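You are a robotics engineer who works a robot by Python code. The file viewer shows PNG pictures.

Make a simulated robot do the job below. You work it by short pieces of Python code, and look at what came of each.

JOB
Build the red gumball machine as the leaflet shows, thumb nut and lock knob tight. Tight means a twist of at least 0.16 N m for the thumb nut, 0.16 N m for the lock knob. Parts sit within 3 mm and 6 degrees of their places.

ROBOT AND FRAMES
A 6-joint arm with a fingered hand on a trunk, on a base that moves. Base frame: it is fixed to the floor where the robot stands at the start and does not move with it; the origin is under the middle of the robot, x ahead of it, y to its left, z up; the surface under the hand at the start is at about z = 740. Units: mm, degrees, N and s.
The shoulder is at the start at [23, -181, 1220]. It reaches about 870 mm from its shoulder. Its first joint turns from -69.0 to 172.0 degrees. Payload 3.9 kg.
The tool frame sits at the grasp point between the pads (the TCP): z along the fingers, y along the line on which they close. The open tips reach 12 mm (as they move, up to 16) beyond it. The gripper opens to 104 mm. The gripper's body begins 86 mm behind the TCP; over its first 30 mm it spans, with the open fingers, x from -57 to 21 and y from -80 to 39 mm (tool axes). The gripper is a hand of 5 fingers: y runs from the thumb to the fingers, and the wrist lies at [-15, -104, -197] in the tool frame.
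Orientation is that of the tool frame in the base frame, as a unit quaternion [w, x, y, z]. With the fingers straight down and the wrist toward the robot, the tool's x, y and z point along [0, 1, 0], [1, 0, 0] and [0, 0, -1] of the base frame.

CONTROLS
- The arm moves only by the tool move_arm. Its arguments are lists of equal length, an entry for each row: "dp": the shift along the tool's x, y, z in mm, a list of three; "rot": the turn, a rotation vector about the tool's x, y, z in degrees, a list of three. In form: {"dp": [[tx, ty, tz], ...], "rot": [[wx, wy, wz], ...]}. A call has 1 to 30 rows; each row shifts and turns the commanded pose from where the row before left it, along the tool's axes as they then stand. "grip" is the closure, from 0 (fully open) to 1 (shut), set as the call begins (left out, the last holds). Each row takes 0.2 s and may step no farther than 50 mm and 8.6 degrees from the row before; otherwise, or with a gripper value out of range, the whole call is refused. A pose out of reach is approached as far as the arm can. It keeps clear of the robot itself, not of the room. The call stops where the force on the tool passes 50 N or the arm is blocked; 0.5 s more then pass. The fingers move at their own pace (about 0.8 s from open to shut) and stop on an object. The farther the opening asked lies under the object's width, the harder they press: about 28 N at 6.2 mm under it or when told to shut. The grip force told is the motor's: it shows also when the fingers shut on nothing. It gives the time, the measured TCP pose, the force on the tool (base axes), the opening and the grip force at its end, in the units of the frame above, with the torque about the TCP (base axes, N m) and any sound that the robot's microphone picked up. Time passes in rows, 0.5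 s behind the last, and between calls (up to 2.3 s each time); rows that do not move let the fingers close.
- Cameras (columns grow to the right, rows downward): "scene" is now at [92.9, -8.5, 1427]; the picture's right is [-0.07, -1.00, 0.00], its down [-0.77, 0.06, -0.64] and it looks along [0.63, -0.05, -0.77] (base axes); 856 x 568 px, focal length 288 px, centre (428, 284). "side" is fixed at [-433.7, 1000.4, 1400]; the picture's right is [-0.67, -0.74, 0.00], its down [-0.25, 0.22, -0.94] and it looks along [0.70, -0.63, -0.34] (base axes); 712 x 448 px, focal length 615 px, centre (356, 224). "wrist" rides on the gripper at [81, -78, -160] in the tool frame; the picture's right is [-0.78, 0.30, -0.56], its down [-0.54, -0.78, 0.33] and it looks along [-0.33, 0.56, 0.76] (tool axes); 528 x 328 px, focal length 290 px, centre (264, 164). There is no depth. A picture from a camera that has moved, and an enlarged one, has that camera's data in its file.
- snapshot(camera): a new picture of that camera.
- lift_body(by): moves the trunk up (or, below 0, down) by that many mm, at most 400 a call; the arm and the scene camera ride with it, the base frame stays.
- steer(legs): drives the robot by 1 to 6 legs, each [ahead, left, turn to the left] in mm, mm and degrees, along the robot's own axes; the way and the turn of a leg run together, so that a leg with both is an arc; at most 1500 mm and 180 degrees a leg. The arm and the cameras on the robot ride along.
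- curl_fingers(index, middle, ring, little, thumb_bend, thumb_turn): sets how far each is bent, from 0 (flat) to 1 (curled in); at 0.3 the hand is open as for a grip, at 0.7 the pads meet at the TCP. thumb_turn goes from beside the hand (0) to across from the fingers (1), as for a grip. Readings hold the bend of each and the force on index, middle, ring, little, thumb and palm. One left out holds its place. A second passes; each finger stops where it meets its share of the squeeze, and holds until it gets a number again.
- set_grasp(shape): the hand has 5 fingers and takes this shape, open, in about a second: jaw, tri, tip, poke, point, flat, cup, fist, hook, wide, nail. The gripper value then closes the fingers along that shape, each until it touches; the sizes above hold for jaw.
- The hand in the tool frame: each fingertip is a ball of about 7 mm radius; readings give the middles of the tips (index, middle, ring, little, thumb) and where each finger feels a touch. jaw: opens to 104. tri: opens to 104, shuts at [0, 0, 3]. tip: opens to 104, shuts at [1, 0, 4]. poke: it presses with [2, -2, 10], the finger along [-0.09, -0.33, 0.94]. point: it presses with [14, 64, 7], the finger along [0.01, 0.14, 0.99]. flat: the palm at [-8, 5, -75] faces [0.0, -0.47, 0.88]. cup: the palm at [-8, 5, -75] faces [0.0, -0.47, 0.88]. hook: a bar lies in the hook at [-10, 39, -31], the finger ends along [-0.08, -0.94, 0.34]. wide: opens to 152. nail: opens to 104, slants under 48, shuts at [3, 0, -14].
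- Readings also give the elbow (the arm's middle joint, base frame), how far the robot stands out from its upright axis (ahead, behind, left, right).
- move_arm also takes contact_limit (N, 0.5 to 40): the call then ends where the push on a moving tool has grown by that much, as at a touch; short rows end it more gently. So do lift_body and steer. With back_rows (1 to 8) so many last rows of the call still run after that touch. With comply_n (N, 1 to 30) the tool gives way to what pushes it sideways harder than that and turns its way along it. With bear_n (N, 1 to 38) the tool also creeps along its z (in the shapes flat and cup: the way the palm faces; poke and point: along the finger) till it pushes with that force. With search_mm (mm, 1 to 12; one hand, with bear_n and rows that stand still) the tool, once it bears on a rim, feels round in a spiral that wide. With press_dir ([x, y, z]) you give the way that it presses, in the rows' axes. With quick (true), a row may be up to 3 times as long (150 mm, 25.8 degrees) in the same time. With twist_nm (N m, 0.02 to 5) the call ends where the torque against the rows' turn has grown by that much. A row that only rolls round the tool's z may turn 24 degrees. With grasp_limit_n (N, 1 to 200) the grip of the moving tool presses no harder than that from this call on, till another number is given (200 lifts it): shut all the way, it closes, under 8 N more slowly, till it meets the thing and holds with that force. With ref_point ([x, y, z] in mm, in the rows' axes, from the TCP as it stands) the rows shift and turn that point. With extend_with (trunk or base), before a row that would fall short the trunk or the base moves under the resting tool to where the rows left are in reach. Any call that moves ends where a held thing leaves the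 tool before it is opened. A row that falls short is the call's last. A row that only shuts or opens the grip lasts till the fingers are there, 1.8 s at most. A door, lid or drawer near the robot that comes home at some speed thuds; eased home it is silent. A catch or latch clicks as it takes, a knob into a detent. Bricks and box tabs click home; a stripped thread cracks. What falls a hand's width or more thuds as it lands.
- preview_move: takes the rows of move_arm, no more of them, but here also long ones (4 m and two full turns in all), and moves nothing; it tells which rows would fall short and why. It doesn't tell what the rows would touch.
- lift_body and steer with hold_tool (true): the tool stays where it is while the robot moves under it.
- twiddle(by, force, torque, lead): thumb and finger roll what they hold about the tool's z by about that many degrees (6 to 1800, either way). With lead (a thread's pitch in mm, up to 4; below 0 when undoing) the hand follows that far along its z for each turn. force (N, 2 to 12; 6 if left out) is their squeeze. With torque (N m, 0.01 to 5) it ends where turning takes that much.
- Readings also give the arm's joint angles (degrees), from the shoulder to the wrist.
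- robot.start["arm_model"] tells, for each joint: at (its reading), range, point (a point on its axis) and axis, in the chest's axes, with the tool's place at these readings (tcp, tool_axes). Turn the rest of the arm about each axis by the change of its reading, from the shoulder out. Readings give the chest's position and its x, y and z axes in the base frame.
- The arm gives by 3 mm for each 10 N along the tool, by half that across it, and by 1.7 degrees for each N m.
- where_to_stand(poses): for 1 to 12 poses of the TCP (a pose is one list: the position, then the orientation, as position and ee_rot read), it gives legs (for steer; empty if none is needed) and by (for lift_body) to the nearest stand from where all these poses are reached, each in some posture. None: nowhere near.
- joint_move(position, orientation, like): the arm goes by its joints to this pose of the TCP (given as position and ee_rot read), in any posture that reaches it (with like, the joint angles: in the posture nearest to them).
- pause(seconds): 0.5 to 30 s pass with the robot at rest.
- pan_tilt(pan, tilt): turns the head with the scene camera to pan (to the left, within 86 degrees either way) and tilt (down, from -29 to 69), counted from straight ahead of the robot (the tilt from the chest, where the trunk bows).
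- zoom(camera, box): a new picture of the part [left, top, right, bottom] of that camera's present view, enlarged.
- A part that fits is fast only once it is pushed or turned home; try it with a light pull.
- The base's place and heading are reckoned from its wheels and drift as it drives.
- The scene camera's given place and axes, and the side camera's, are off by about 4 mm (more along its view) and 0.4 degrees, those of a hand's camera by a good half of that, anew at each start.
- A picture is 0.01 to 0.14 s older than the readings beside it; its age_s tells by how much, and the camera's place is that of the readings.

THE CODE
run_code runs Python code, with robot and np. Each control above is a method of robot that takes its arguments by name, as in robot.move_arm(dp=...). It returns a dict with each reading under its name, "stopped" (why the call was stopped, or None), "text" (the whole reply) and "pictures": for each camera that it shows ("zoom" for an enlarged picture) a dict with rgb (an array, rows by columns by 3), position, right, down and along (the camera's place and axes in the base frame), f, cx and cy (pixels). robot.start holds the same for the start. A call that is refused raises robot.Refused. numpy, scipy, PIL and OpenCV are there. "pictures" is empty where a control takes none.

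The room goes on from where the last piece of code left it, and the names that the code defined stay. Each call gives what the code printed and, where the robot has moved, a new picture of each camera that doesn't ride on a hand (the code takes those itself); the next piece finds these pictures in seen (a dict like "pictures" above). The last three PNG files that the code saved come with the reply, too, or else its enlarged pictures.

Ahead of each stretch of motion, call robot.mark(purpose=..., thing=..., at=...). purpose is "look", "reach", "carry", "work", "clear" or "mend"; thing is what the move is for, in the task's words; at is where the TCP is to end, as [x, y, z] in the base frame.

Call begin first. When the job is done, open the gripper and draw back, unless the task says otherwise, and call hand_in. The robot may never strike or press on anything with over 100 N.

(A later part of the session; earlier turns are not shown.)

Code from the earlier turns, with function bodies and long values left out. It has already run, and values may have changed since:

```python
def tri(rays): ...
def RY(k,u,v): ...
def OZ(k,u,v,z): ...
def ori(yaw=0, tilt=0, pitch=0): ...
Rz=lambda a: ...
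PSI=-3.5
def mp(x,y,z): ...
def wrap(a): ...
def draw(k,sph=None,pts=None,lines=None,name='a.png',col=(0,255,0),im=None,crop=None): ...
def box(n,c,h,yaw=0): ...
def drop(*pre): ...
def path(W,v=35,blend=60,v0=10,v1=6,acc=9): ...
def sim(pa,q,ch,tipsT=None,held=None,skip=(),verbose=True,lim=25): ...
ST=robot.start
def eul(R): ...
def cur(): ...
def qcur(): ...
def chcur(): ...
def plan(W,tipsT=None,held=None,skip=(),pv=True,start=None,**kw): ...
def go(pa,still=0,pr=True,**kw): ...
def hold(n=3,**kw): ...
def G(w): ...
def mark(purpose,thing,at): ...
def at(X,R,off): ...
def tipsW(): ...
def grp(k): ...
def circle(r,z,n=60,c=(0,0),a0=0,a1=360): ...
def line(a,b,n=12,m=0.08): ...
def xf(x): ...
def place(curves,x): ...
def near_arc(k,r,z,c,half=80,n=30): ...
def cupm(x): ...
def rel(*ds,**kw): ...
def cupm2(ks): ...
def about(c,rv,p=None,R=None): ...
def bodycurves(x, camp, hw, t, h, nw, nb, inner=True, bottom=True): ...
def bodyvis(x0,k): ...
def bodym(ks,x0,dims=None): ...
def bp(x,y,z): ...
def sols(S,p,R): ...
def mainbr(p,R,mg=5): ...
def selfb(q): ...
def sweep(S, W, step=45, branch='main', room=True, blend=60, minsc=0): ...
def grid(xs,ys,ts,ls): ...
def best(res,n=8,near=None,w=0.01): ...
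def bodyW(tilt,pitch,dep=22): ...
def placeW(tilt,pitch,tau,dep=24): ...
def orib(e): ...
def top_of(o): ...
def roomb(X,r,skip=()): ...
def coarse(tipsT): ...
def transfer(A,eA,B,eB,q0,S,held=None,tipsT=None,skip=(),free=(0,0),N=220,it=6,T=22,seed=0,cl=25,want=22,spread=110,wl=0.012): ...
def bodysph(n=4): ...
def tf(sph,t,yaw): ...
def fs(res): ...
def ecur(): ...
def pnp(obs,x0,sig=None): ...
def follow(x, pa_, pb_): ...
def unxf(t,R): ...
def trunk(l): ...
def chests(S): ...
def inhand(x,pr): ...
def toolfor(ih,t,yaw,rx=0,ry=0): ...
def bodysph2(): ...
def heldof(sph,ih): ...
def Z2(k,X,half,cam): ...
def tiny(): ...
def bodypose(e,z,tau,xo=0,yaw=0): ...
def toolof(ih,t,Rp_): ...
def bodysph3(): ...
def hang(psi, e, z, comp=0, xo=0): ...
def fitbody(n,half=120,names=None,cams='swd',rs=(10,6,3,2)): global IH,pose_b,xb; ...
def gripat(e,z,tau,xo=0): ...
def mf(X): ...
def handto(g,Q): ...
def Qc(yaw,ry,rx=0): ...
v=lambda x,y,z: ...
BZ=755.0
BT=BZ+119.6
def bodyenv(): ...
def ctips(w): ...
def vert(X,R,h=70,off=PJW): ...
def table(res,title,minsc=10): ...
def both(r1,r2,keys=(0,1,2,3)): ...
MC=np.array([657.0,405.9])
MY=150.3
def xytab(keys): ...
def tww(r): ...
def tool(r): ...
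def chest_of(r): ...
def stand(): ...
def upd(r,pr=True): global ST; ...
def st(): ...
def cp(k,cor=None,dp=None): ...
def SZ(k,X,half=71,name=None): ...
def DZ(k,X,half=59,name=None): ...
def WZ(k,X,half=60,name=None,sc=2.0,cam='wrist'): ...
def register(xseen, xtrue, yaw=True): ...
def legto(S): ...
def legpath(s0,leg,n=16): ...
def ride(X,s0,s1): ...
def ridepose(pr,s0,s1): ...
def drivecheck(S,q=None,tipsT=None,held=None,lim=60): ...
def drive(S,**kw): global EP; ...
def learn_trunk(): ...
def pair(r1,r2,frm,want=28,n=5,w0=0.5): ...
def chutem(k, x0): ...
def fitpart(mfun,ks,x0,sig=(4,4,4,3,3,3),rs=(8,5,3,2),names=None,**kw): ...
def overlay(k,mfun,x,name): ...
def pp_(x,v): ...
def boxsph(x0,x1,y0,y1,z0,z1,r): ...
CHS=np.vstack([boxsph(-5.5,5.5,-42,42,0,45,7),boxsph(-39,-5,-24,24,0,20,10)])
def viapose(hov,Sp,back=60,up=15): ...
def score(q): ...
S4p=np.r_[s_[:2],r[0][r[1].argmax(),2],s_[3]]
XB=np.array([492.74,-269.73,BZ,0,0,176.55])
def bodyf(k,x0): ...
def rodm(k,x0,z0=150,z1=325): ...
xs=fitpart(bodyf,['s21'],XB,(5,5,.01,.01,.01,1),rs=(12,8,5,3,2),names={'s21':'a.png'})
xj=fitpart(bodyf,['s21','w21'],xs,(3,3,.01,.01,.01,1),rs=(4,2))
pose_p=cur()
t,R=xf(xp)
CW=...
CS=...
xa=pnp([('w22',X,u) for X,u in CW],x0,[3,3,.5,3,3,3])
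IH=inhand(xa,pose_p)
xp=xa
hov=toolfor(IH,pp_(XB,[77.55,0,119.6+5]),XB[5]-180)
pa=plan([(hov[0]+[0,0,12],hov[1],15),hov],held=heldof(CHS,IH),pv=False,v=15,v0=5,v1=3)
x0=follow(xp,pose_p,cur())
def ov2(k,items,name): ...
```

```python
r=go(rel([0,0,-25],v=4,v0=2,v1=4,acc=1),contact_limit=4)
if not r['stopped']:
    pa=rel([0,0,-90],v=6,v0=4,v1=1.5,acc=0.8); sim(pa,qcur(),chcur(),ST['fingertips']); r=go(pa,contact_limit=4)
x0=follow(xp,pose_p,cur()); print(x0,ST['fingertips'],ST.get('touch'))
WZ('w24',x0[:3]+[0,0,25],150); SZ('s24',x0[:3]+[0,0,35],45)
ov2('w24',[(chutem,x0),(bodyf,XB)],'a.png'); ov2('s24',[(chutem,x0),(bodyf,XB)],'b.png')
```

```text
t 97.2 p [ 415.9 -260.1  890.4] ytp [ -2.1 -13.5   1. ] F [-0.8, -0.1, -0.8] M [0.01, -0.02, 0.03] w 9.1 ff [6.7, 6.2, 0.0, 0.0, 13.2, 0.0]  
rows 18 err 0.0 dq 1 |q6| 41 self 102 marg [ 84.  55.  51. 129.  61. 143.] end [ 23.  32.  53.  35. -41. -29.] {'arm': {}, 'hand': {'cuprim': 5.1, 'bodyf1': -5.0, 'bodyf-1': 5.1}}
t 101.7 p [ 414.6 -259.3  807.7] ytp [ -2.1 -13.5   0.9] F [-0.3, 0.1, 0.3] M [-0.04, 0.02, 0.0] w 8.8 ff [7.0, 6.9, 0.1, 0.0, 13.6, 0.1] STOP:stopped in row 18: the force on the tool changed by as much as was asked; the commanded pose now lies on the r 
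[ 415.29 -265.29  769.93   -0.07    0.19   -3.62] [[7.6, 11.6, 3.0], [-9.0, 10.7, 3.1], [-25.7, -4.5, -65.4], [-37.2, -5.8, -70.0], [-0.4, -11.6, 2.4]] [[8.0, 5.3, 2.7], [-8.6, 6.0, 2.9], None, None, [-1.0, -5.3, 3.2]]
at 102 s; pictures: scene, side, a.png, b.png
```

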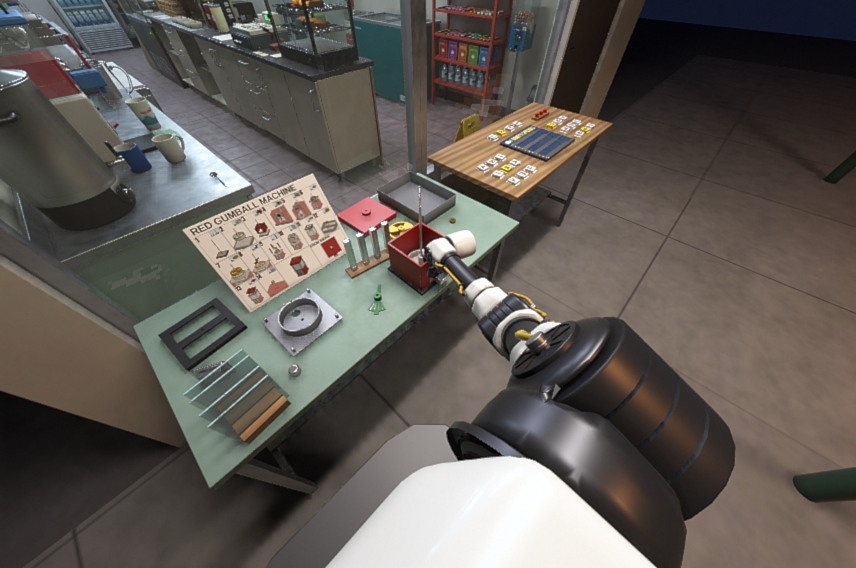

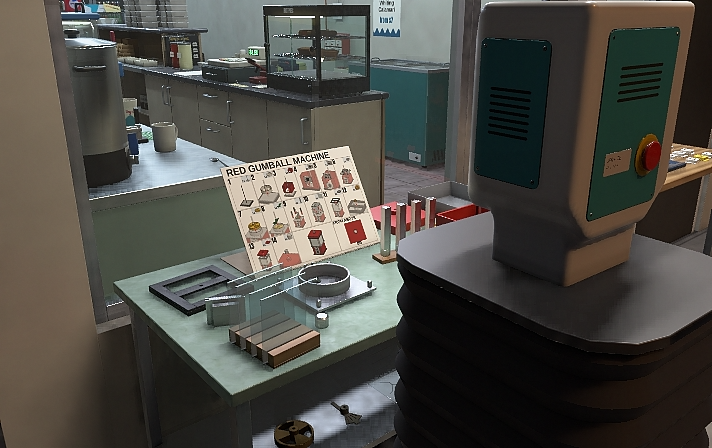

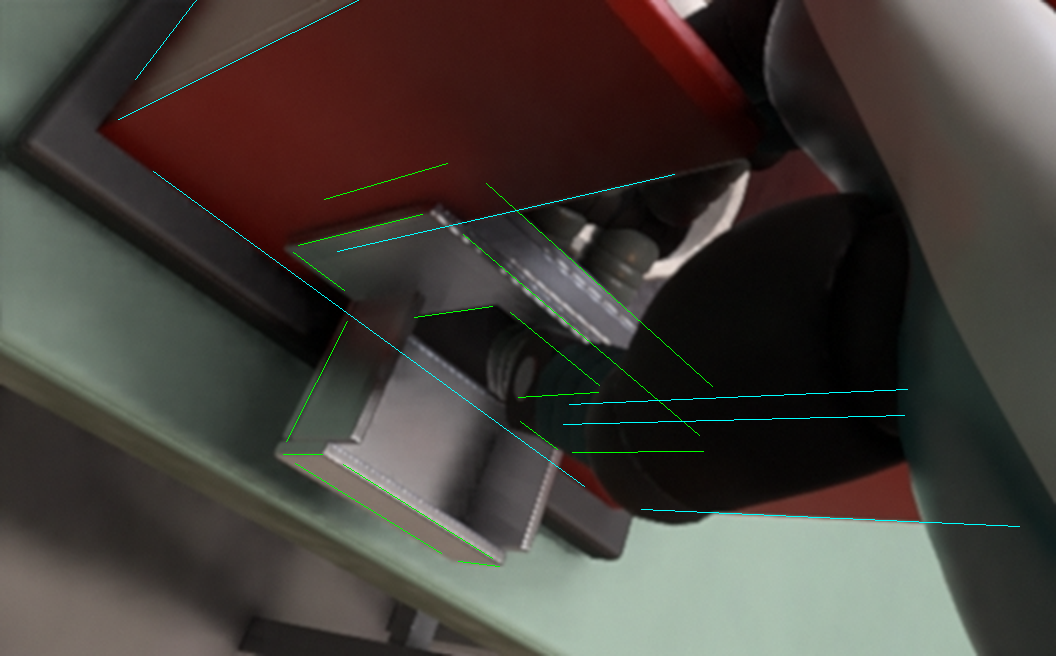

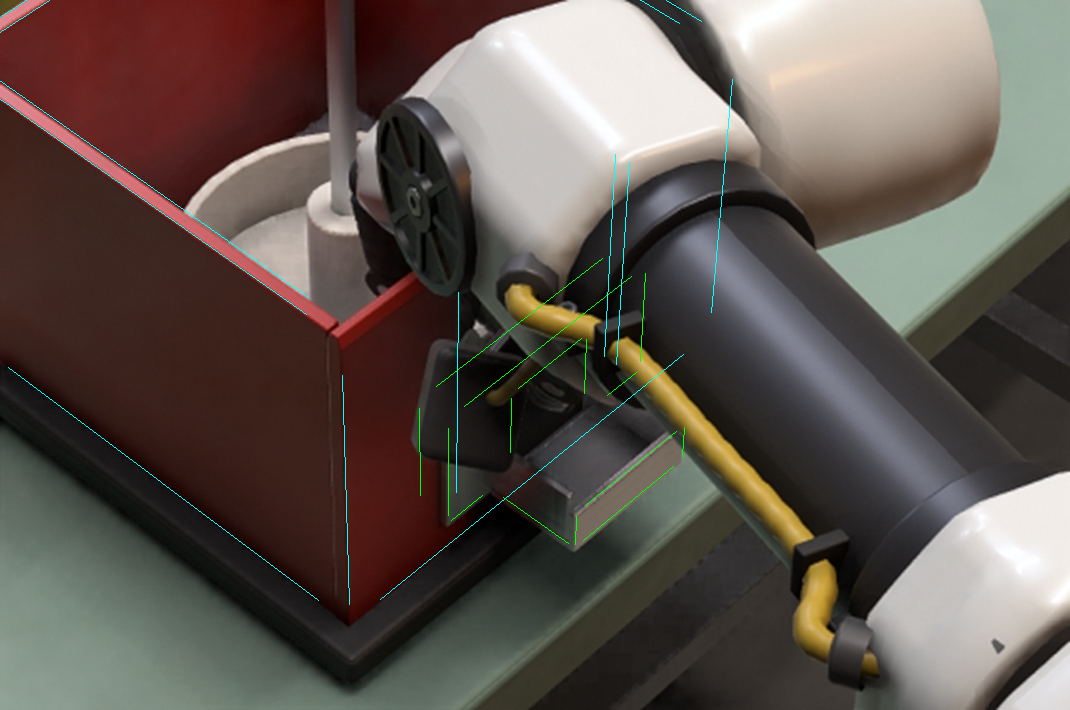

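```python
mark('clear','chute',cur()[0]+[0,0,110])
hold(1,grip=G(26))
box('chute',mp(-77.5,0,790),[5.5,42,22.5],PSI); box('chutecup',mp(-100,0,778),[17,24,11],PSI)
s_=stand(); g=grid([-40,-10,20,50,80],np.arange(150,460,30),np.arange(-30,101,5),[s_[3]])
for tl in (0,-8,-15):
    print(tl); pair(sweep(g,vert([*MC,786],ori(MY,tl),130)),sweep(g,vert(mp(-77.5,0,858),ori(PSI,tl),85)),s_,n=3,w0=1)
```

```text
t 103.0 p [ 414.4 -259.5  807.6] ytp [ -2.1 -13.5   1. ] F [-0.7, 0.2, 0.2] M [0.0, -0.02, -0.01] w 28.2 ff [0.0, 0.0, 0.0, 0.0, 0.0, 0.0]  {'mean force': [0.11, 0.01, 0.21]}
0
[ 80. 390.  60.  98.] 21 [  10.   46.   60.   81.  -94. -114.] -> [ 80. 390. -10.  98.] 33 [ 13.  50.  64.  67. -53. -33.]
[ 50. 360.  65.  98.] 21 [  17.   47.   46.   79.  -94. -120.] -> [ 50. 360. -10.  98.] 40 [ 15.  45.  68.  60. -55. -27.]
[ 80. 330.  65.  98.] 24 [  10.   46.   60.   82.  -91. -110.] -> [ 80. 330. -10.  98.] 28 [  1.  50.  82.  60. -50. -16.]
-8
[ 80. 330.  60.  98.] 27 [  11.   43.   64.   80.  -88. -114.] -> [ 80. 330. -10.  98.] 30 [ -2.  48.  87.  47. -48. -11.]
[ 50. 360.  60.  98.] 24 [  17.   45.   52.   79.  -90. -123.] -> [ 50. 360. -10.  98.] 41 [ 11.  44.  74.  48. -51. -22.]
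[ 80. 390.  55.  98.] 24 [  11.   43.   63.   79.  -91. -119.] -> [ 80. 390. -10.  98.] 32 [  7.  49.  72.  56. -48. -26.]
-15
[ 20. 360.  60.  98.] 27 [  24.   45.   39.   80.  -88. -135.] -> [ 20. 360.  -5.  98.] 37 [  6.  45.  76.  39. -46. -13.]
[ 20. 360.  60.  98.] 27 [  24.   45.   39.   80.  -88. -135.] -> [-10. 360.   0.  98.] 30 [  3.  49.  73.  40. -43.  -9.]
[ 50. 390.  55.  98.] 27 [  15.   44.   55.   82.  -88. -129.] -> [ 50. 390. -10.  98.] 43 [ 12.  43.  71.  42. -48. -24.]
at 103 s; pictures: scene, side
```

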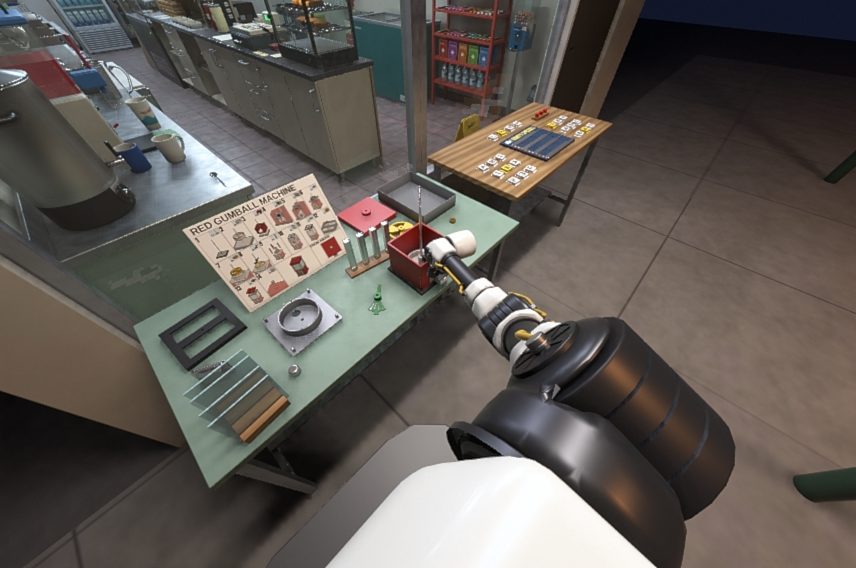

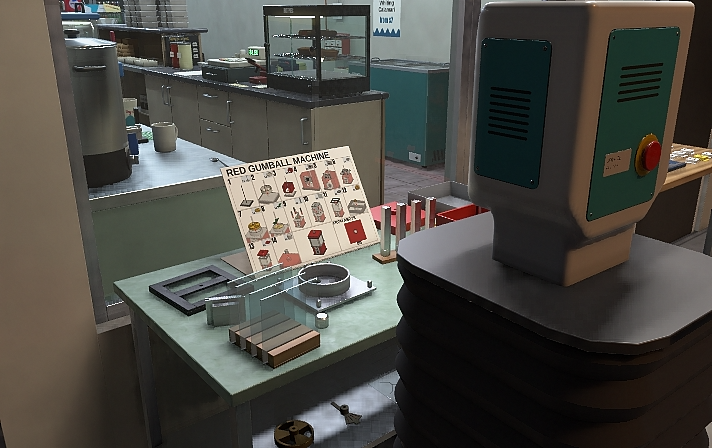

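```python
TM=-10; S5=np.array([50,360,61,s_[3]]); S5p=np.array([50,360,-10,s_[3]]); Rk=ori(MY,TM)
print(fs(sweep(S5[None],vert([*MC,786],ori(MY,TM),150))))
def goto_via(first,pre,S,held=None,tipsT=None,free=(8,8),cl=25,v=35,skip=()):
    # leave by 'first' (list of poses), then to the pose that the drive to S turns into 'pre'
    pa0=path([cur()]+first); q=sim(pa0,qcur(),chcur(),verbose=False)['q']; tr=ridepose(pre,S,stand())
    e0=eul(first[-1][1]); e1=eul(tr[1]); e1[0]=e0[0]+wrap(e1[0]-e0[0]); print('via',tr[0],e1)
    W=transfer(first[-1][0],e0,tr[0],e1,q,chcur(),held=held,tipsT=tipsT,free=free,cl=cl,spread=60)
    pa=plan(first[:-1]+[(*first[-1][:2],25)]+W[1:],held=held,tipsT=tipsT,pv=False,v=v,v0=6,skip=skip); o=sim(pa,qcur(),chcur(),verbose=False)
    drivecheck(S,o['q'],tipsT,held); return pa
p,R=cur()
pa=goto_via([(p+[0,0,95],R)],(np.array([*MC,935.]),Rk),S5)
```

```text
18 [  -6.   73.   83.  113.  -80. -106.] [  12.   47.   55.   84.  -87. -123.]
via [ 245.73 -201.01  935.  ] [ 84.45 -10.     0.  ]
transfer: margin 19 clear 26 len 446 end [  -5.   72.   82.  112.  -81. -106.]
rows 20 err 0.0 dq 7 |q6| 42 self 103 marg [61. 56. 53. 52. 34. 66.] end [  -5.   72.   82.  112.  -81. -106.] {'arm': {}, 'hand': {'rod': 24.6, 'cuprim': 7.7, 'bodyf1': 1.4, 'bodyf-1': 5.8, 'chute': 5.2, 'chutecup': 7.6}}
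leg [101.1 -22.8  65.8] base to table 72 {'rod': 51.7}
at 103 s; pictures: none, as the robot has not moved
```

```python
go(pa)
SZ('s25',mp(-80,0,800),50)
xch=fitpart(chutem,['s25'],[*mp(-77.55,0,768),0,0,PSI],(.3,.5,4,.01,.01,.2),rs=(5,3,2),names={'s25':'a.png'})
xs=fitpart(bodyf,['s25'],XB,(3,3,.01,.01,.01,1),rs=(5,3,2))
mark('reach','coin mechanism',[*MC,790])
drive(S5)
WZ('w26',[*MC,775],80,'b.png'); SZ('s26',[*MC,775],45,'c.png')
```

```text
t 107.5 p [ 245.6 -201.5  935. ] ytp [ 84.5 -10.1  -0.1] F [-0.6, 0.7, 0.1] M [0.01, -0.02, 0.0] w 28.1 ff [0.1, 0.0, 0.1, 0.1, 0.1, 0.1]  
fit [ 415.21 -264.68  768.32   -0.     -0.     -3.3 ] sd [0.5  0.66 0.92 0.01 0.01 0.11] n 93 inl 0.84
fit [ 492.07 -269.28  755.      0.      0.    176.51] sd [0.1  0.08 0.01 0.01 0.01 0.06] n 96 inl 0.59
t 110.8 p [658.3 400.4 934.4] ytp [150.1  -9.9   0.1] F [-0.1, -0.6, -0.1] M [0.0, 0.01, -0.03] w 28.1 ff [0.0, 0.1, 0.0, 0.1, 0.0, 0.0]  
stand [ 51.6 360.4  60.9  98. ]
at 111 s; pictures: scene, side, a.png, b.png, c.png
```

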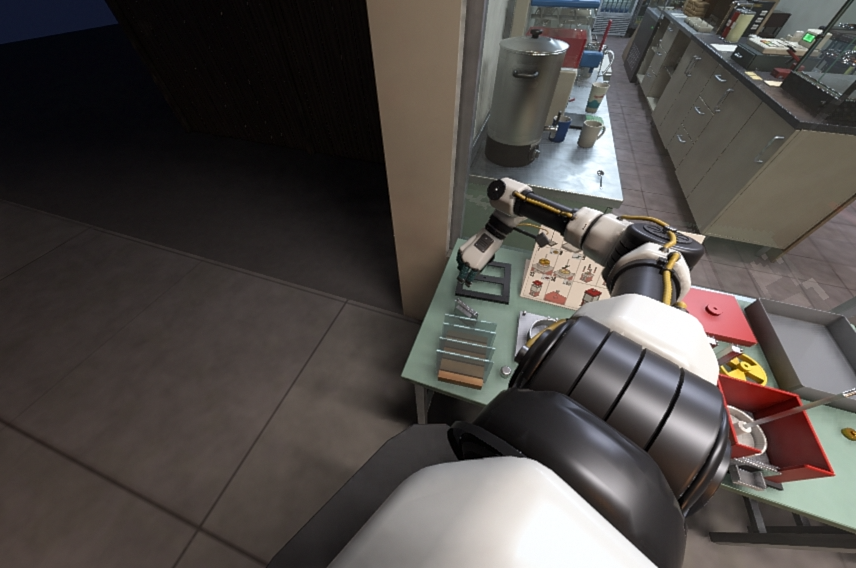

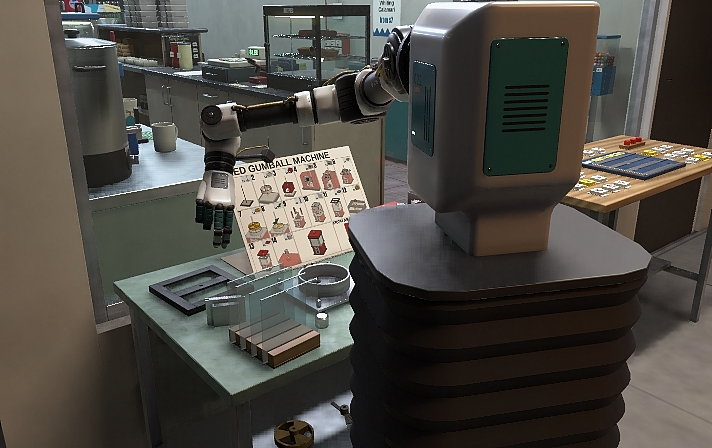

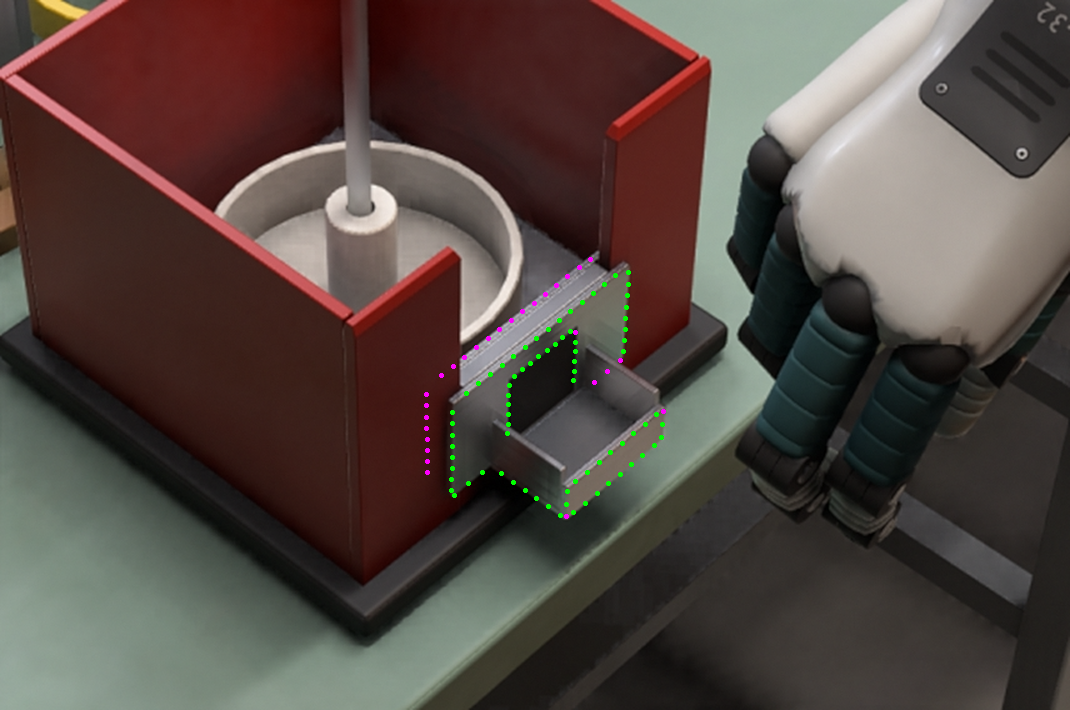

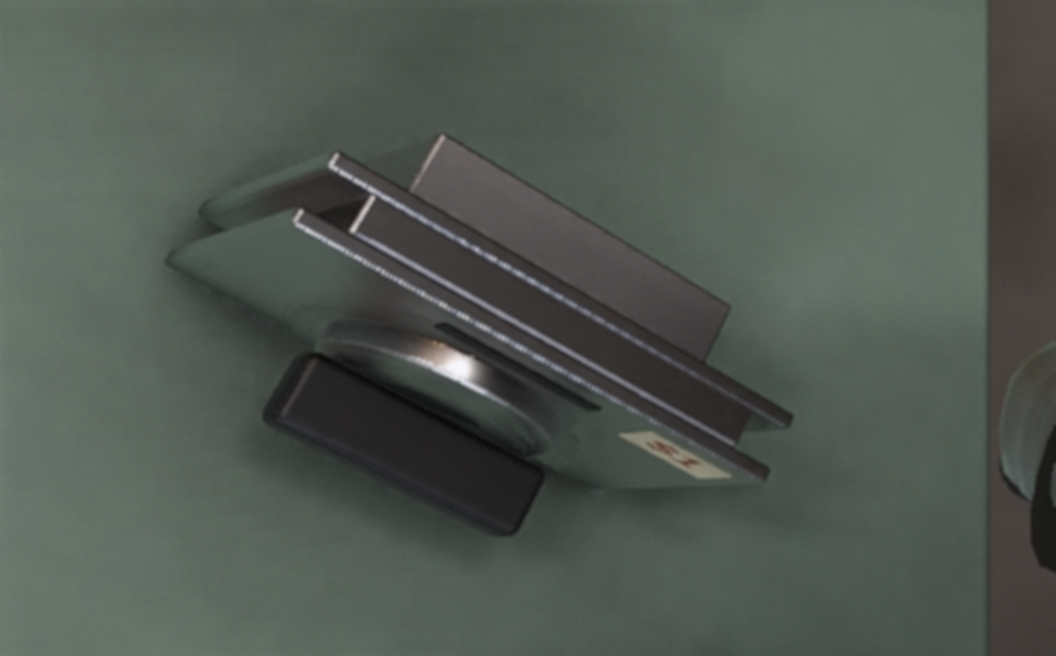

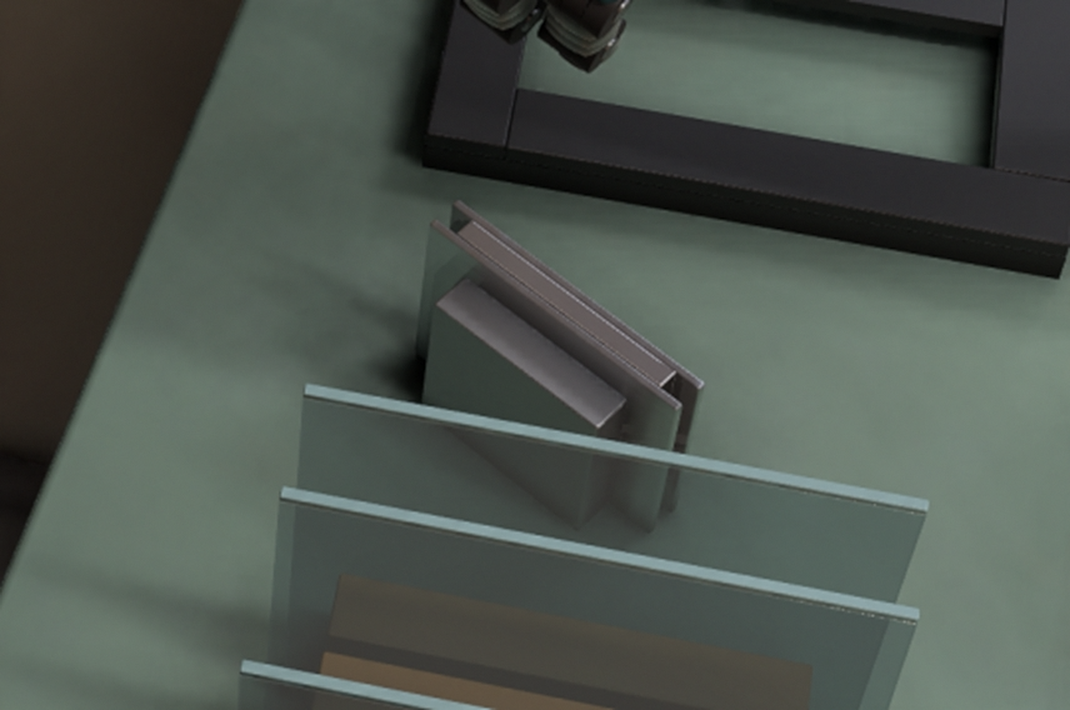

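```python
H=60
xm=pnp([('w26',(-5.5,42,H),(293,220)),('w26',(-5.5,-42,H),(766,481)),('w26',(5.5,42,H),(337,151)),('w26',(5.5,-42,H),(794,415)),('w26',(-5.5,42,0),(165,263)),('w26',(5.5,42,0),(201,205))],[*MC,739.8,0,0,MY],[9,9,.2,.1,.1,5])
xs=pnp([('s26',(-5.5,42,H),(705,383)),('s26',(-5.5,-42,H),(459,200)),('s26',(5.5,42,H),(676,410)),('s26',(5.5,-42,H),(431,223)),('s26',(5.5,42,0),(653,533))],[*MC,739.8,0,0,MY],[9,9,.2,.1,.1,5])
def onplane(k,u,v,x,ax,val):
    t,R=xf(x); o,d_=RY(k,u,v); o=R.T@(o-t); d_=R.T@d_; return o+d_*(val-o[ax])/d_[ax]
def tri2(a,xa,b,xb):
    rs=[]
    for (k,u,v),x in ((a,xa),(b,xb)):
        t,R=xf(x); o,d_=RY(k,u,v); rs.append((R.T@(o-t),R.T@d_))
    return tri(rs)
print(tri2(('w26',444,134),xm,('s26',599,429),xs),tri2(('w26',732,304),xm,('s26',437,303),xs))
print('on front',[onplane('w26',*u,xm,0,-5.5).round(1) for u in [(436,327),(601,408),(620,434),(730,479),(465,350),(335,322),(400,326),(540,410),(575,455)]])
for xx in (-8.5,-9.5,-10.5): print(xx,[onplane('w26',*u,xm,0,xx).round(1) for u in [(450,378),(320,345),(380,350),(520,420),(552,448),(320,355),(545,472)]])
for zz in (26,28,30): print(zz,[onplane('w26',*u,xm,2,zz).round(1) for u in [(320,355),(545,472),(277,418),(517,536)]])
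```

```text
pnp [658.39 400.56 739.7   -0.    -0.02 150.9 ] res 2.9
pnp [658.12 400.23 739.79  -0.03  -0.01 150.74] res 2.8
(array([18.67, 27.83, 50.25]), [0.26365386961571974, 0.2636538696157634]) (array([ 18.75, -27.2 ,  51.08]), [0.0374504413746907, 0.03745044137465988])
on front [array([-5.5, 12.6, 46.1]), array([ -5.5, -15. ,  50.6]), array([ -5.5, -23.4,  42.1]), array([ -5.5, -40.6,  50.1]), array([-5.5,  5.7, 42.3]), array([-5.5, 18.7, 19.1]), array([-5.5, 14.5, 36.4]), array([ -5.5, -13.7,  31.3]), array([ -5.5, -29.4,  15. ])]
-8.5 [array([-8.5,  3.3, 35.2]), array([-8.5, 17.5, 14. ]), array([-8.5, 13.4, 30. ]), array([ -8.5, -11.2,  32.2]), array([ -8.5, -20.9,  25.4]), array([-8.5, 14.9,  7.6]), array([ -8.5, -29.1,   7.1])]
-9.5 [array([-9.5,  4.7, 39.6]), array([-9.5, 18.8, 18.7]), array([-9.5, 14.8, 34.5]), array([-9.5, -9.5, 36.7]), array([ -9.5, -19.1,  30. ]), array([-9.5, 16.2, 12.4]), array([ -9.5, -27.2,  11.9])]
-10.5 [array([-10.5,   6.2,  44. ]), array([-10.5,  20. ,  23.5]), array([-10.5,  16.1,  39. ]), array([-10.5,  -7.8,  41.1]), array([-10.5, -17.2,  34.5]), array([-10.5,  17.5,  17.2]), array([-10.5, -25.2,  16.7])]
26 [array([-12.3,  19.9,  26. ]), array([-12.4, -21.5,  26. ]), array([-23. ,  20.6,  26. ]), array([-22.9, -22.2,  26. ])]
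28 [array([-12.7,  20.5,  28. ]), array([-12.8, -20.7,  28. ]), array([-23.3,  21.2,  28. ]), array([-23.3, -21.3,  28. ])]
30 [array([-13.1,  21. ,  30. ]), array([-13.2, -19.9,  30. ]), array([-23.7,  21.7,  30. ]), array([-23.6, -20.5,  30. ])]
at 111 s; pictures: none, as the robot has not moved
```

```python
drop('mech'); XM=xm.copy(); box('mech',pp_(XM,[0,0,30]),[5.5,42,30],XM[5]); box('mechbox',pp_(XM,[12,0,25]),[6.7,27.5,25.3],XM[5]); box('mechhandle',pp_(XM,[-15,0,24]),[8.5,21,4],XM[5])
Rk=ori(XM[5],TM); gk=at(pp_(XM,[4.1,0,39]),Rk,[-0.3,-0.6,3.3])
pa=plan([(gk+[0,0,70],Rk),(gk,Rk)],tipsT=ctips(50),pv=False,blend=30)
go(pa,grip=G(50))
def mechm(k,x0):
    c=xf(x0)[1].T@(cp(k)['position']-xf(x0)[0]); H=60; L=[]
    for xx in (-5.5,5.5): L.append(line([xx,-42,H],[xx,42,H],14))
    for sg in (1,-1):
        L.append(line([-5.5,sg*42,0],[-5.5,sg*42,H],8))
        if c[1]*sg>42: L+=[line([5.5,sg*42,0],[5.5,sg*42,H],8)]
    L+=[line([-5.5,20,0],[-5.5,42,0],4),line([-23.3,-21,20],[-23.3,21,20],6),line([-23.3,21,20],[-11,21,20],3),line([18.7,-27.5,50.5],[18.7,27.5,50.5],8)]
    return L
WZ('w27',pp_(XM,[0,0,35]),120); ov2('w27',[(mechm,XM)],'a.png')
t,R=xf(XM); print('tips in mech',((tipsW()-t)@R)[[0,1,4]])
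```

```text
rows 7 err 0.0 dq 6 |q6| 81 self 146 marg [61. 69. 51. 52. 27. 47.] end [  13.   46.   53.   83.  -88. -125.] {'arm': {}, 'hand': {'mech': 14.8, 'mechbox': 11.0, 'mechhandle': 1.1}}
t 112.7 p [654.4 403.3 781.9] ytp [150.8  -9.9   0.3] F [1.3, -0.3, -0.3] M [0.05, 0.03, 0.0] w 49.8 ff [0.0, 0.0, 0.0, 0.1, 0.0, 0.1]  
tips in mech [[ 37.17   6.88  38.06]
 [ 37.52  -9.24  39.96]
 [-27.66  -0.97  39.08]]
at 113 s; pictures: scene, side, a.png
```

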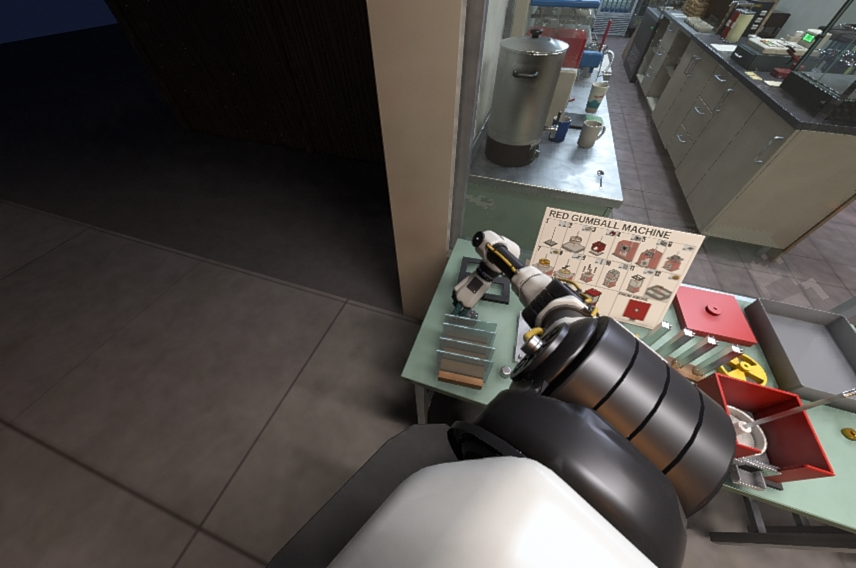

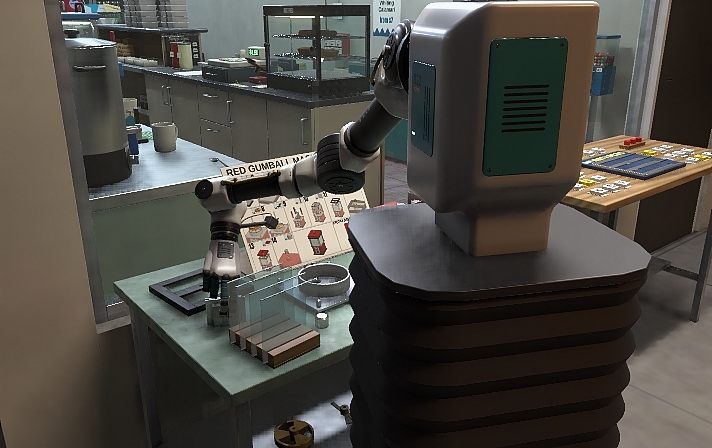

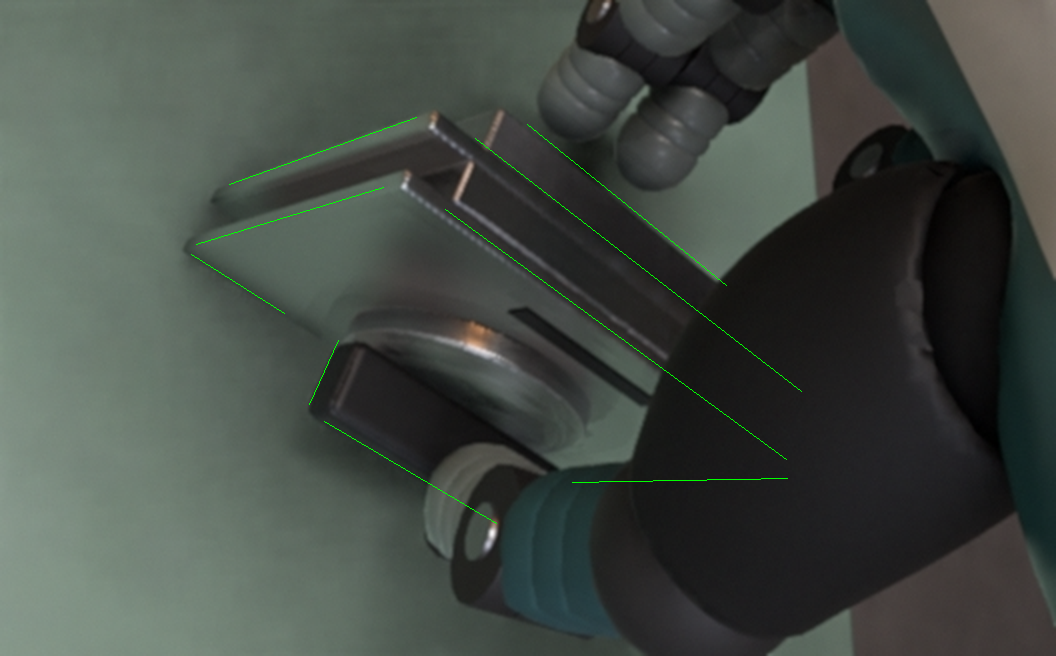

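```python
hold(1,grip=1.0,grasp_limit_n=20); print(ST['fingertips'],ST['touch']); drop('mech')
MES=np.vstack([boxsph(-5.5,5.5,-42,42,0,60,8),boxsph(-23,19,-28,28,0,40,14)])
xp=XM.copy(); pose_p=cur(); IH=inhand(xp,pose_p); HB=heldof(MES,IH)
hov=toolfor(IH,mp(-77.5,0,BT+14),PSI); s_=stand(); S5p=np.r_[s_[:2],-10,s_[3]]
mark('carry','coin mechanism',toolfor(IH,mp(-77.5,0,813),PSI)[0])
p,R=cur()
pa=goto_via([(p+[0,0,90],R)],(hov[0]+v(-40,25,16),hov[1]),S5p,held=HB,free=(2,2),v=30,skip=('table',))
```

```text
t 114.2 p [654.4 402.8 782.2] ytp [150.6  -9.9   0.2] F [0.1, -0.2, -0.2] M [0.0, 0.0, -0.04] w 28.8 ff [1.3, 0.4, 0.0, 0.1, 1.2, 0.1]  {'mean force': [-0.26, 0.1, -0.06]}
[[8.6, 18.2, 3.9], [-8.9, 19.0, 4.1], [-24.7, -7.1, -54.7], [-37.1, -7.9, -62.3], [0.4, -24.8, 2.8]] [[8.5, 13.3, 3.4], [-8.4, 13.5, 3.8], None, None, [0.5, -18.0, 2.6]]
via [725.53 474.65 947.1 ] [66.96 -9.93  0.19]
transfer: margin 22 clear 56 len 377 end [-11.  65.  99.  51. -47.   5.]
rows 22 err 0.0 dq 9 |q6| 44 self 146 marg [55. 69. 45. 61. 27. 47.] end [-11.  65.  99.  51. -47.   5.] {'arm': {}, 'hand': {}, 'held': {}}
leg [  0.    0.  -70.8] base to table 71 {'rod': 33.1, 'post0': 52.1, 'body0': 58.1, 'body1': 29.8, 'bodyf1': 29.9, 'bodyf-1': 51.4}
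at 114 s; pictures: scene, side
```

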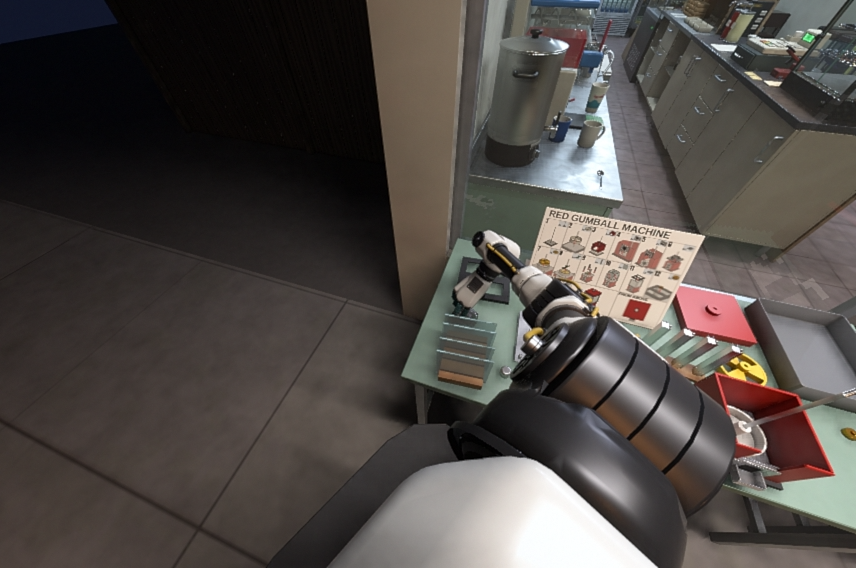

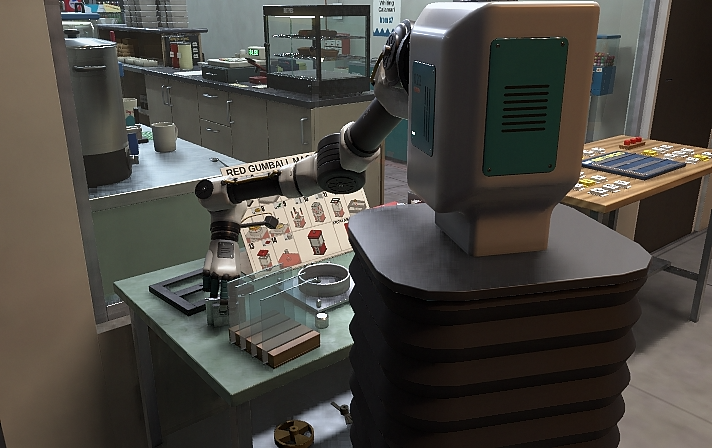

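```python
print('pillar foot',OZ('s_all',243,283,0),OZ('s_all',250,270,0))
hold(2); print(ST['fingertips'],ST['touch'],ST['finger_force'])
if ST['finger forces'][4]>10:
    go(pa)
    x0=follow(xp,pose_p,cur()); WZ('w28',x0[:3]+[0,0,35],120); ov2('w28',[(mechm,x0)],'a.png'); print(ST['fingertips'])
```

```text
pillar foot [1384.91 1106.17    0.  ] [1499.52 1097.92    0.  ]
t 115.1 p [654.1 402.3 782.3] ytp [150.6  -9.9   0.2] F [0.6, 0.4, 0.1] M [-0.02, 0.0, -0.01] w 24.4 ff [9.0, 8.7, 0.0, 0.0, 18.3, 0.1]  {'mean force': [0.43, -0.23, -0.23]}
[[8.7, 17.8, 3.9], [-8.4, 17.6, 2.8], [-25.0, -5.8, -62.9], [-36.2, -6.8, -67.8], [-0.4, -22.3, 3.3]] [[7.7, 13.0, 3.5], [-8.6, 13.4, 2.4], None, None, [0.1, -17.8, 3.0]] 19.9
t 120.0 p [725.5 473.8 947.5] ytp [ 67.4 -10.    0.4] F [0.0, -0.4, -2.7] M [0.02, 0.0, 0.0] w 24.1 ff [9.0, 8.4, 0.0, 0.1, 17.4, 0.1]  
[[8.7, 17.8, 3.9], [-8.0, 18.5, 3.1], [-24.2, -5.2, -65.7], [-36.8, -6.8, -71.0], [-0.4, -22.3, 3.3]]
at 120 s; pictures: scene, side, a.png
```

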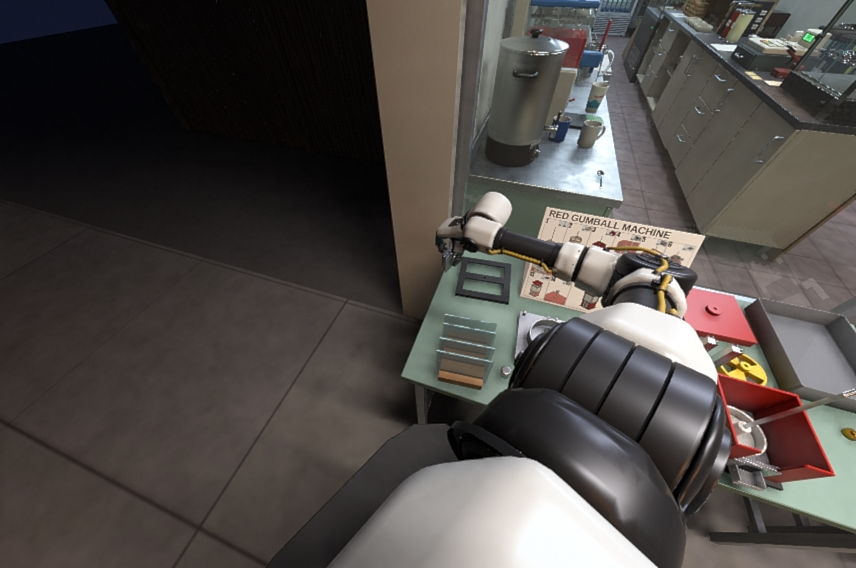

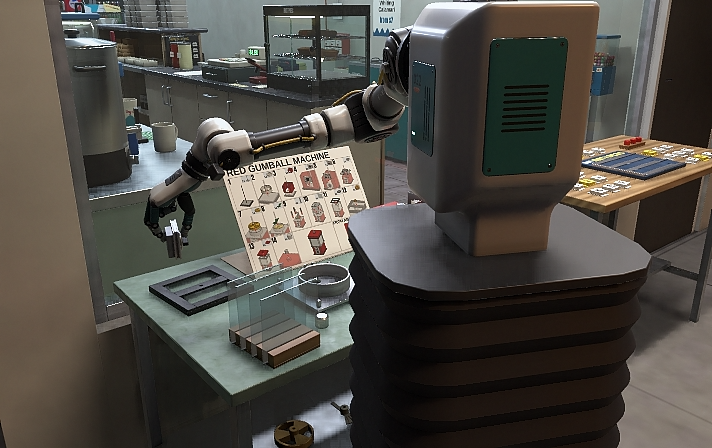

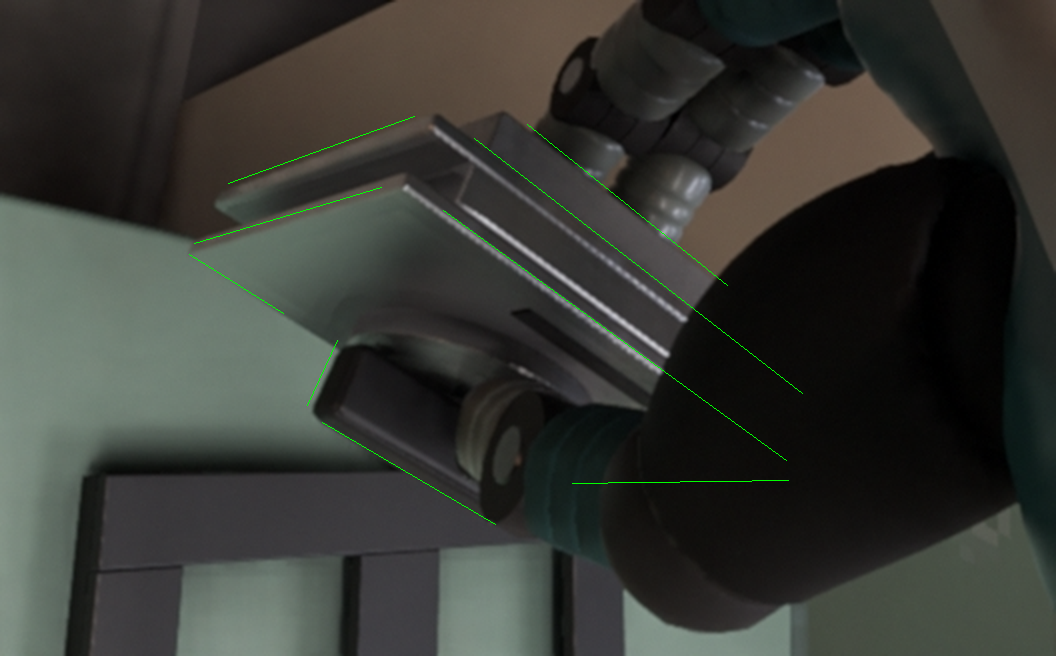

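```python
drive(S5p)
SZ('s29',mp(-60,0,870),75); WZ('w29',mp(-80,10,880),200)
xs=fitpart(bodyf,['s29'],XB,(6,6,.01,.01,.01,1),rs=(14,8,5,3,2),names={'s29':'a.png'})
xj=fitpart(bodyf,['s29','w29'],xs,(3,3,.01,.01,.01,1),rs=(4,2)); 
Ttool=cur(); register(xj,XB)
x0=follow(xp,pose_p,cur()); print(x0)
WZ('w30',x0[:3]+[0,0,30],120,'b.png'); SZ('s30',x0[:3]+[0,0,20],45); ov2('s30',[(mechm,x0),(bodyf,XB)],'c.png')
```

```text
t 123.3 p [ 394.1 -231.8  948.7] ytp [ -2.6 -10.2   0.2] F [-0.2, -0.4, -3.1] M [-0.02, 0.01, -0.03] w 23.7 ff [8.5, 9.3, 0.1, 0.1, 17.8, 0.0]  
stand [ 50.5 359.7  -8.6  98. ]
fit [ 496.78 -267.73  755.     -0.     -0.    177.1 ] sd [0.11 0.1  0.01 0.01 0.01 0.1 ] n 56 inl 0.82
fit [ 496.72 -267.86  755.     -0.      0.    177.07] sd [0.11 0.1  0.01 0.01 0.01 0.09] n 116 inl 0.66
frame mended by [-4.  -1.9] -0.52 deg
[ 385.9  -232.74  906.19   -0.3    -0.02   -2.86]
at 123 s; pictures: scene, side, a.png, b.png, c.png
```

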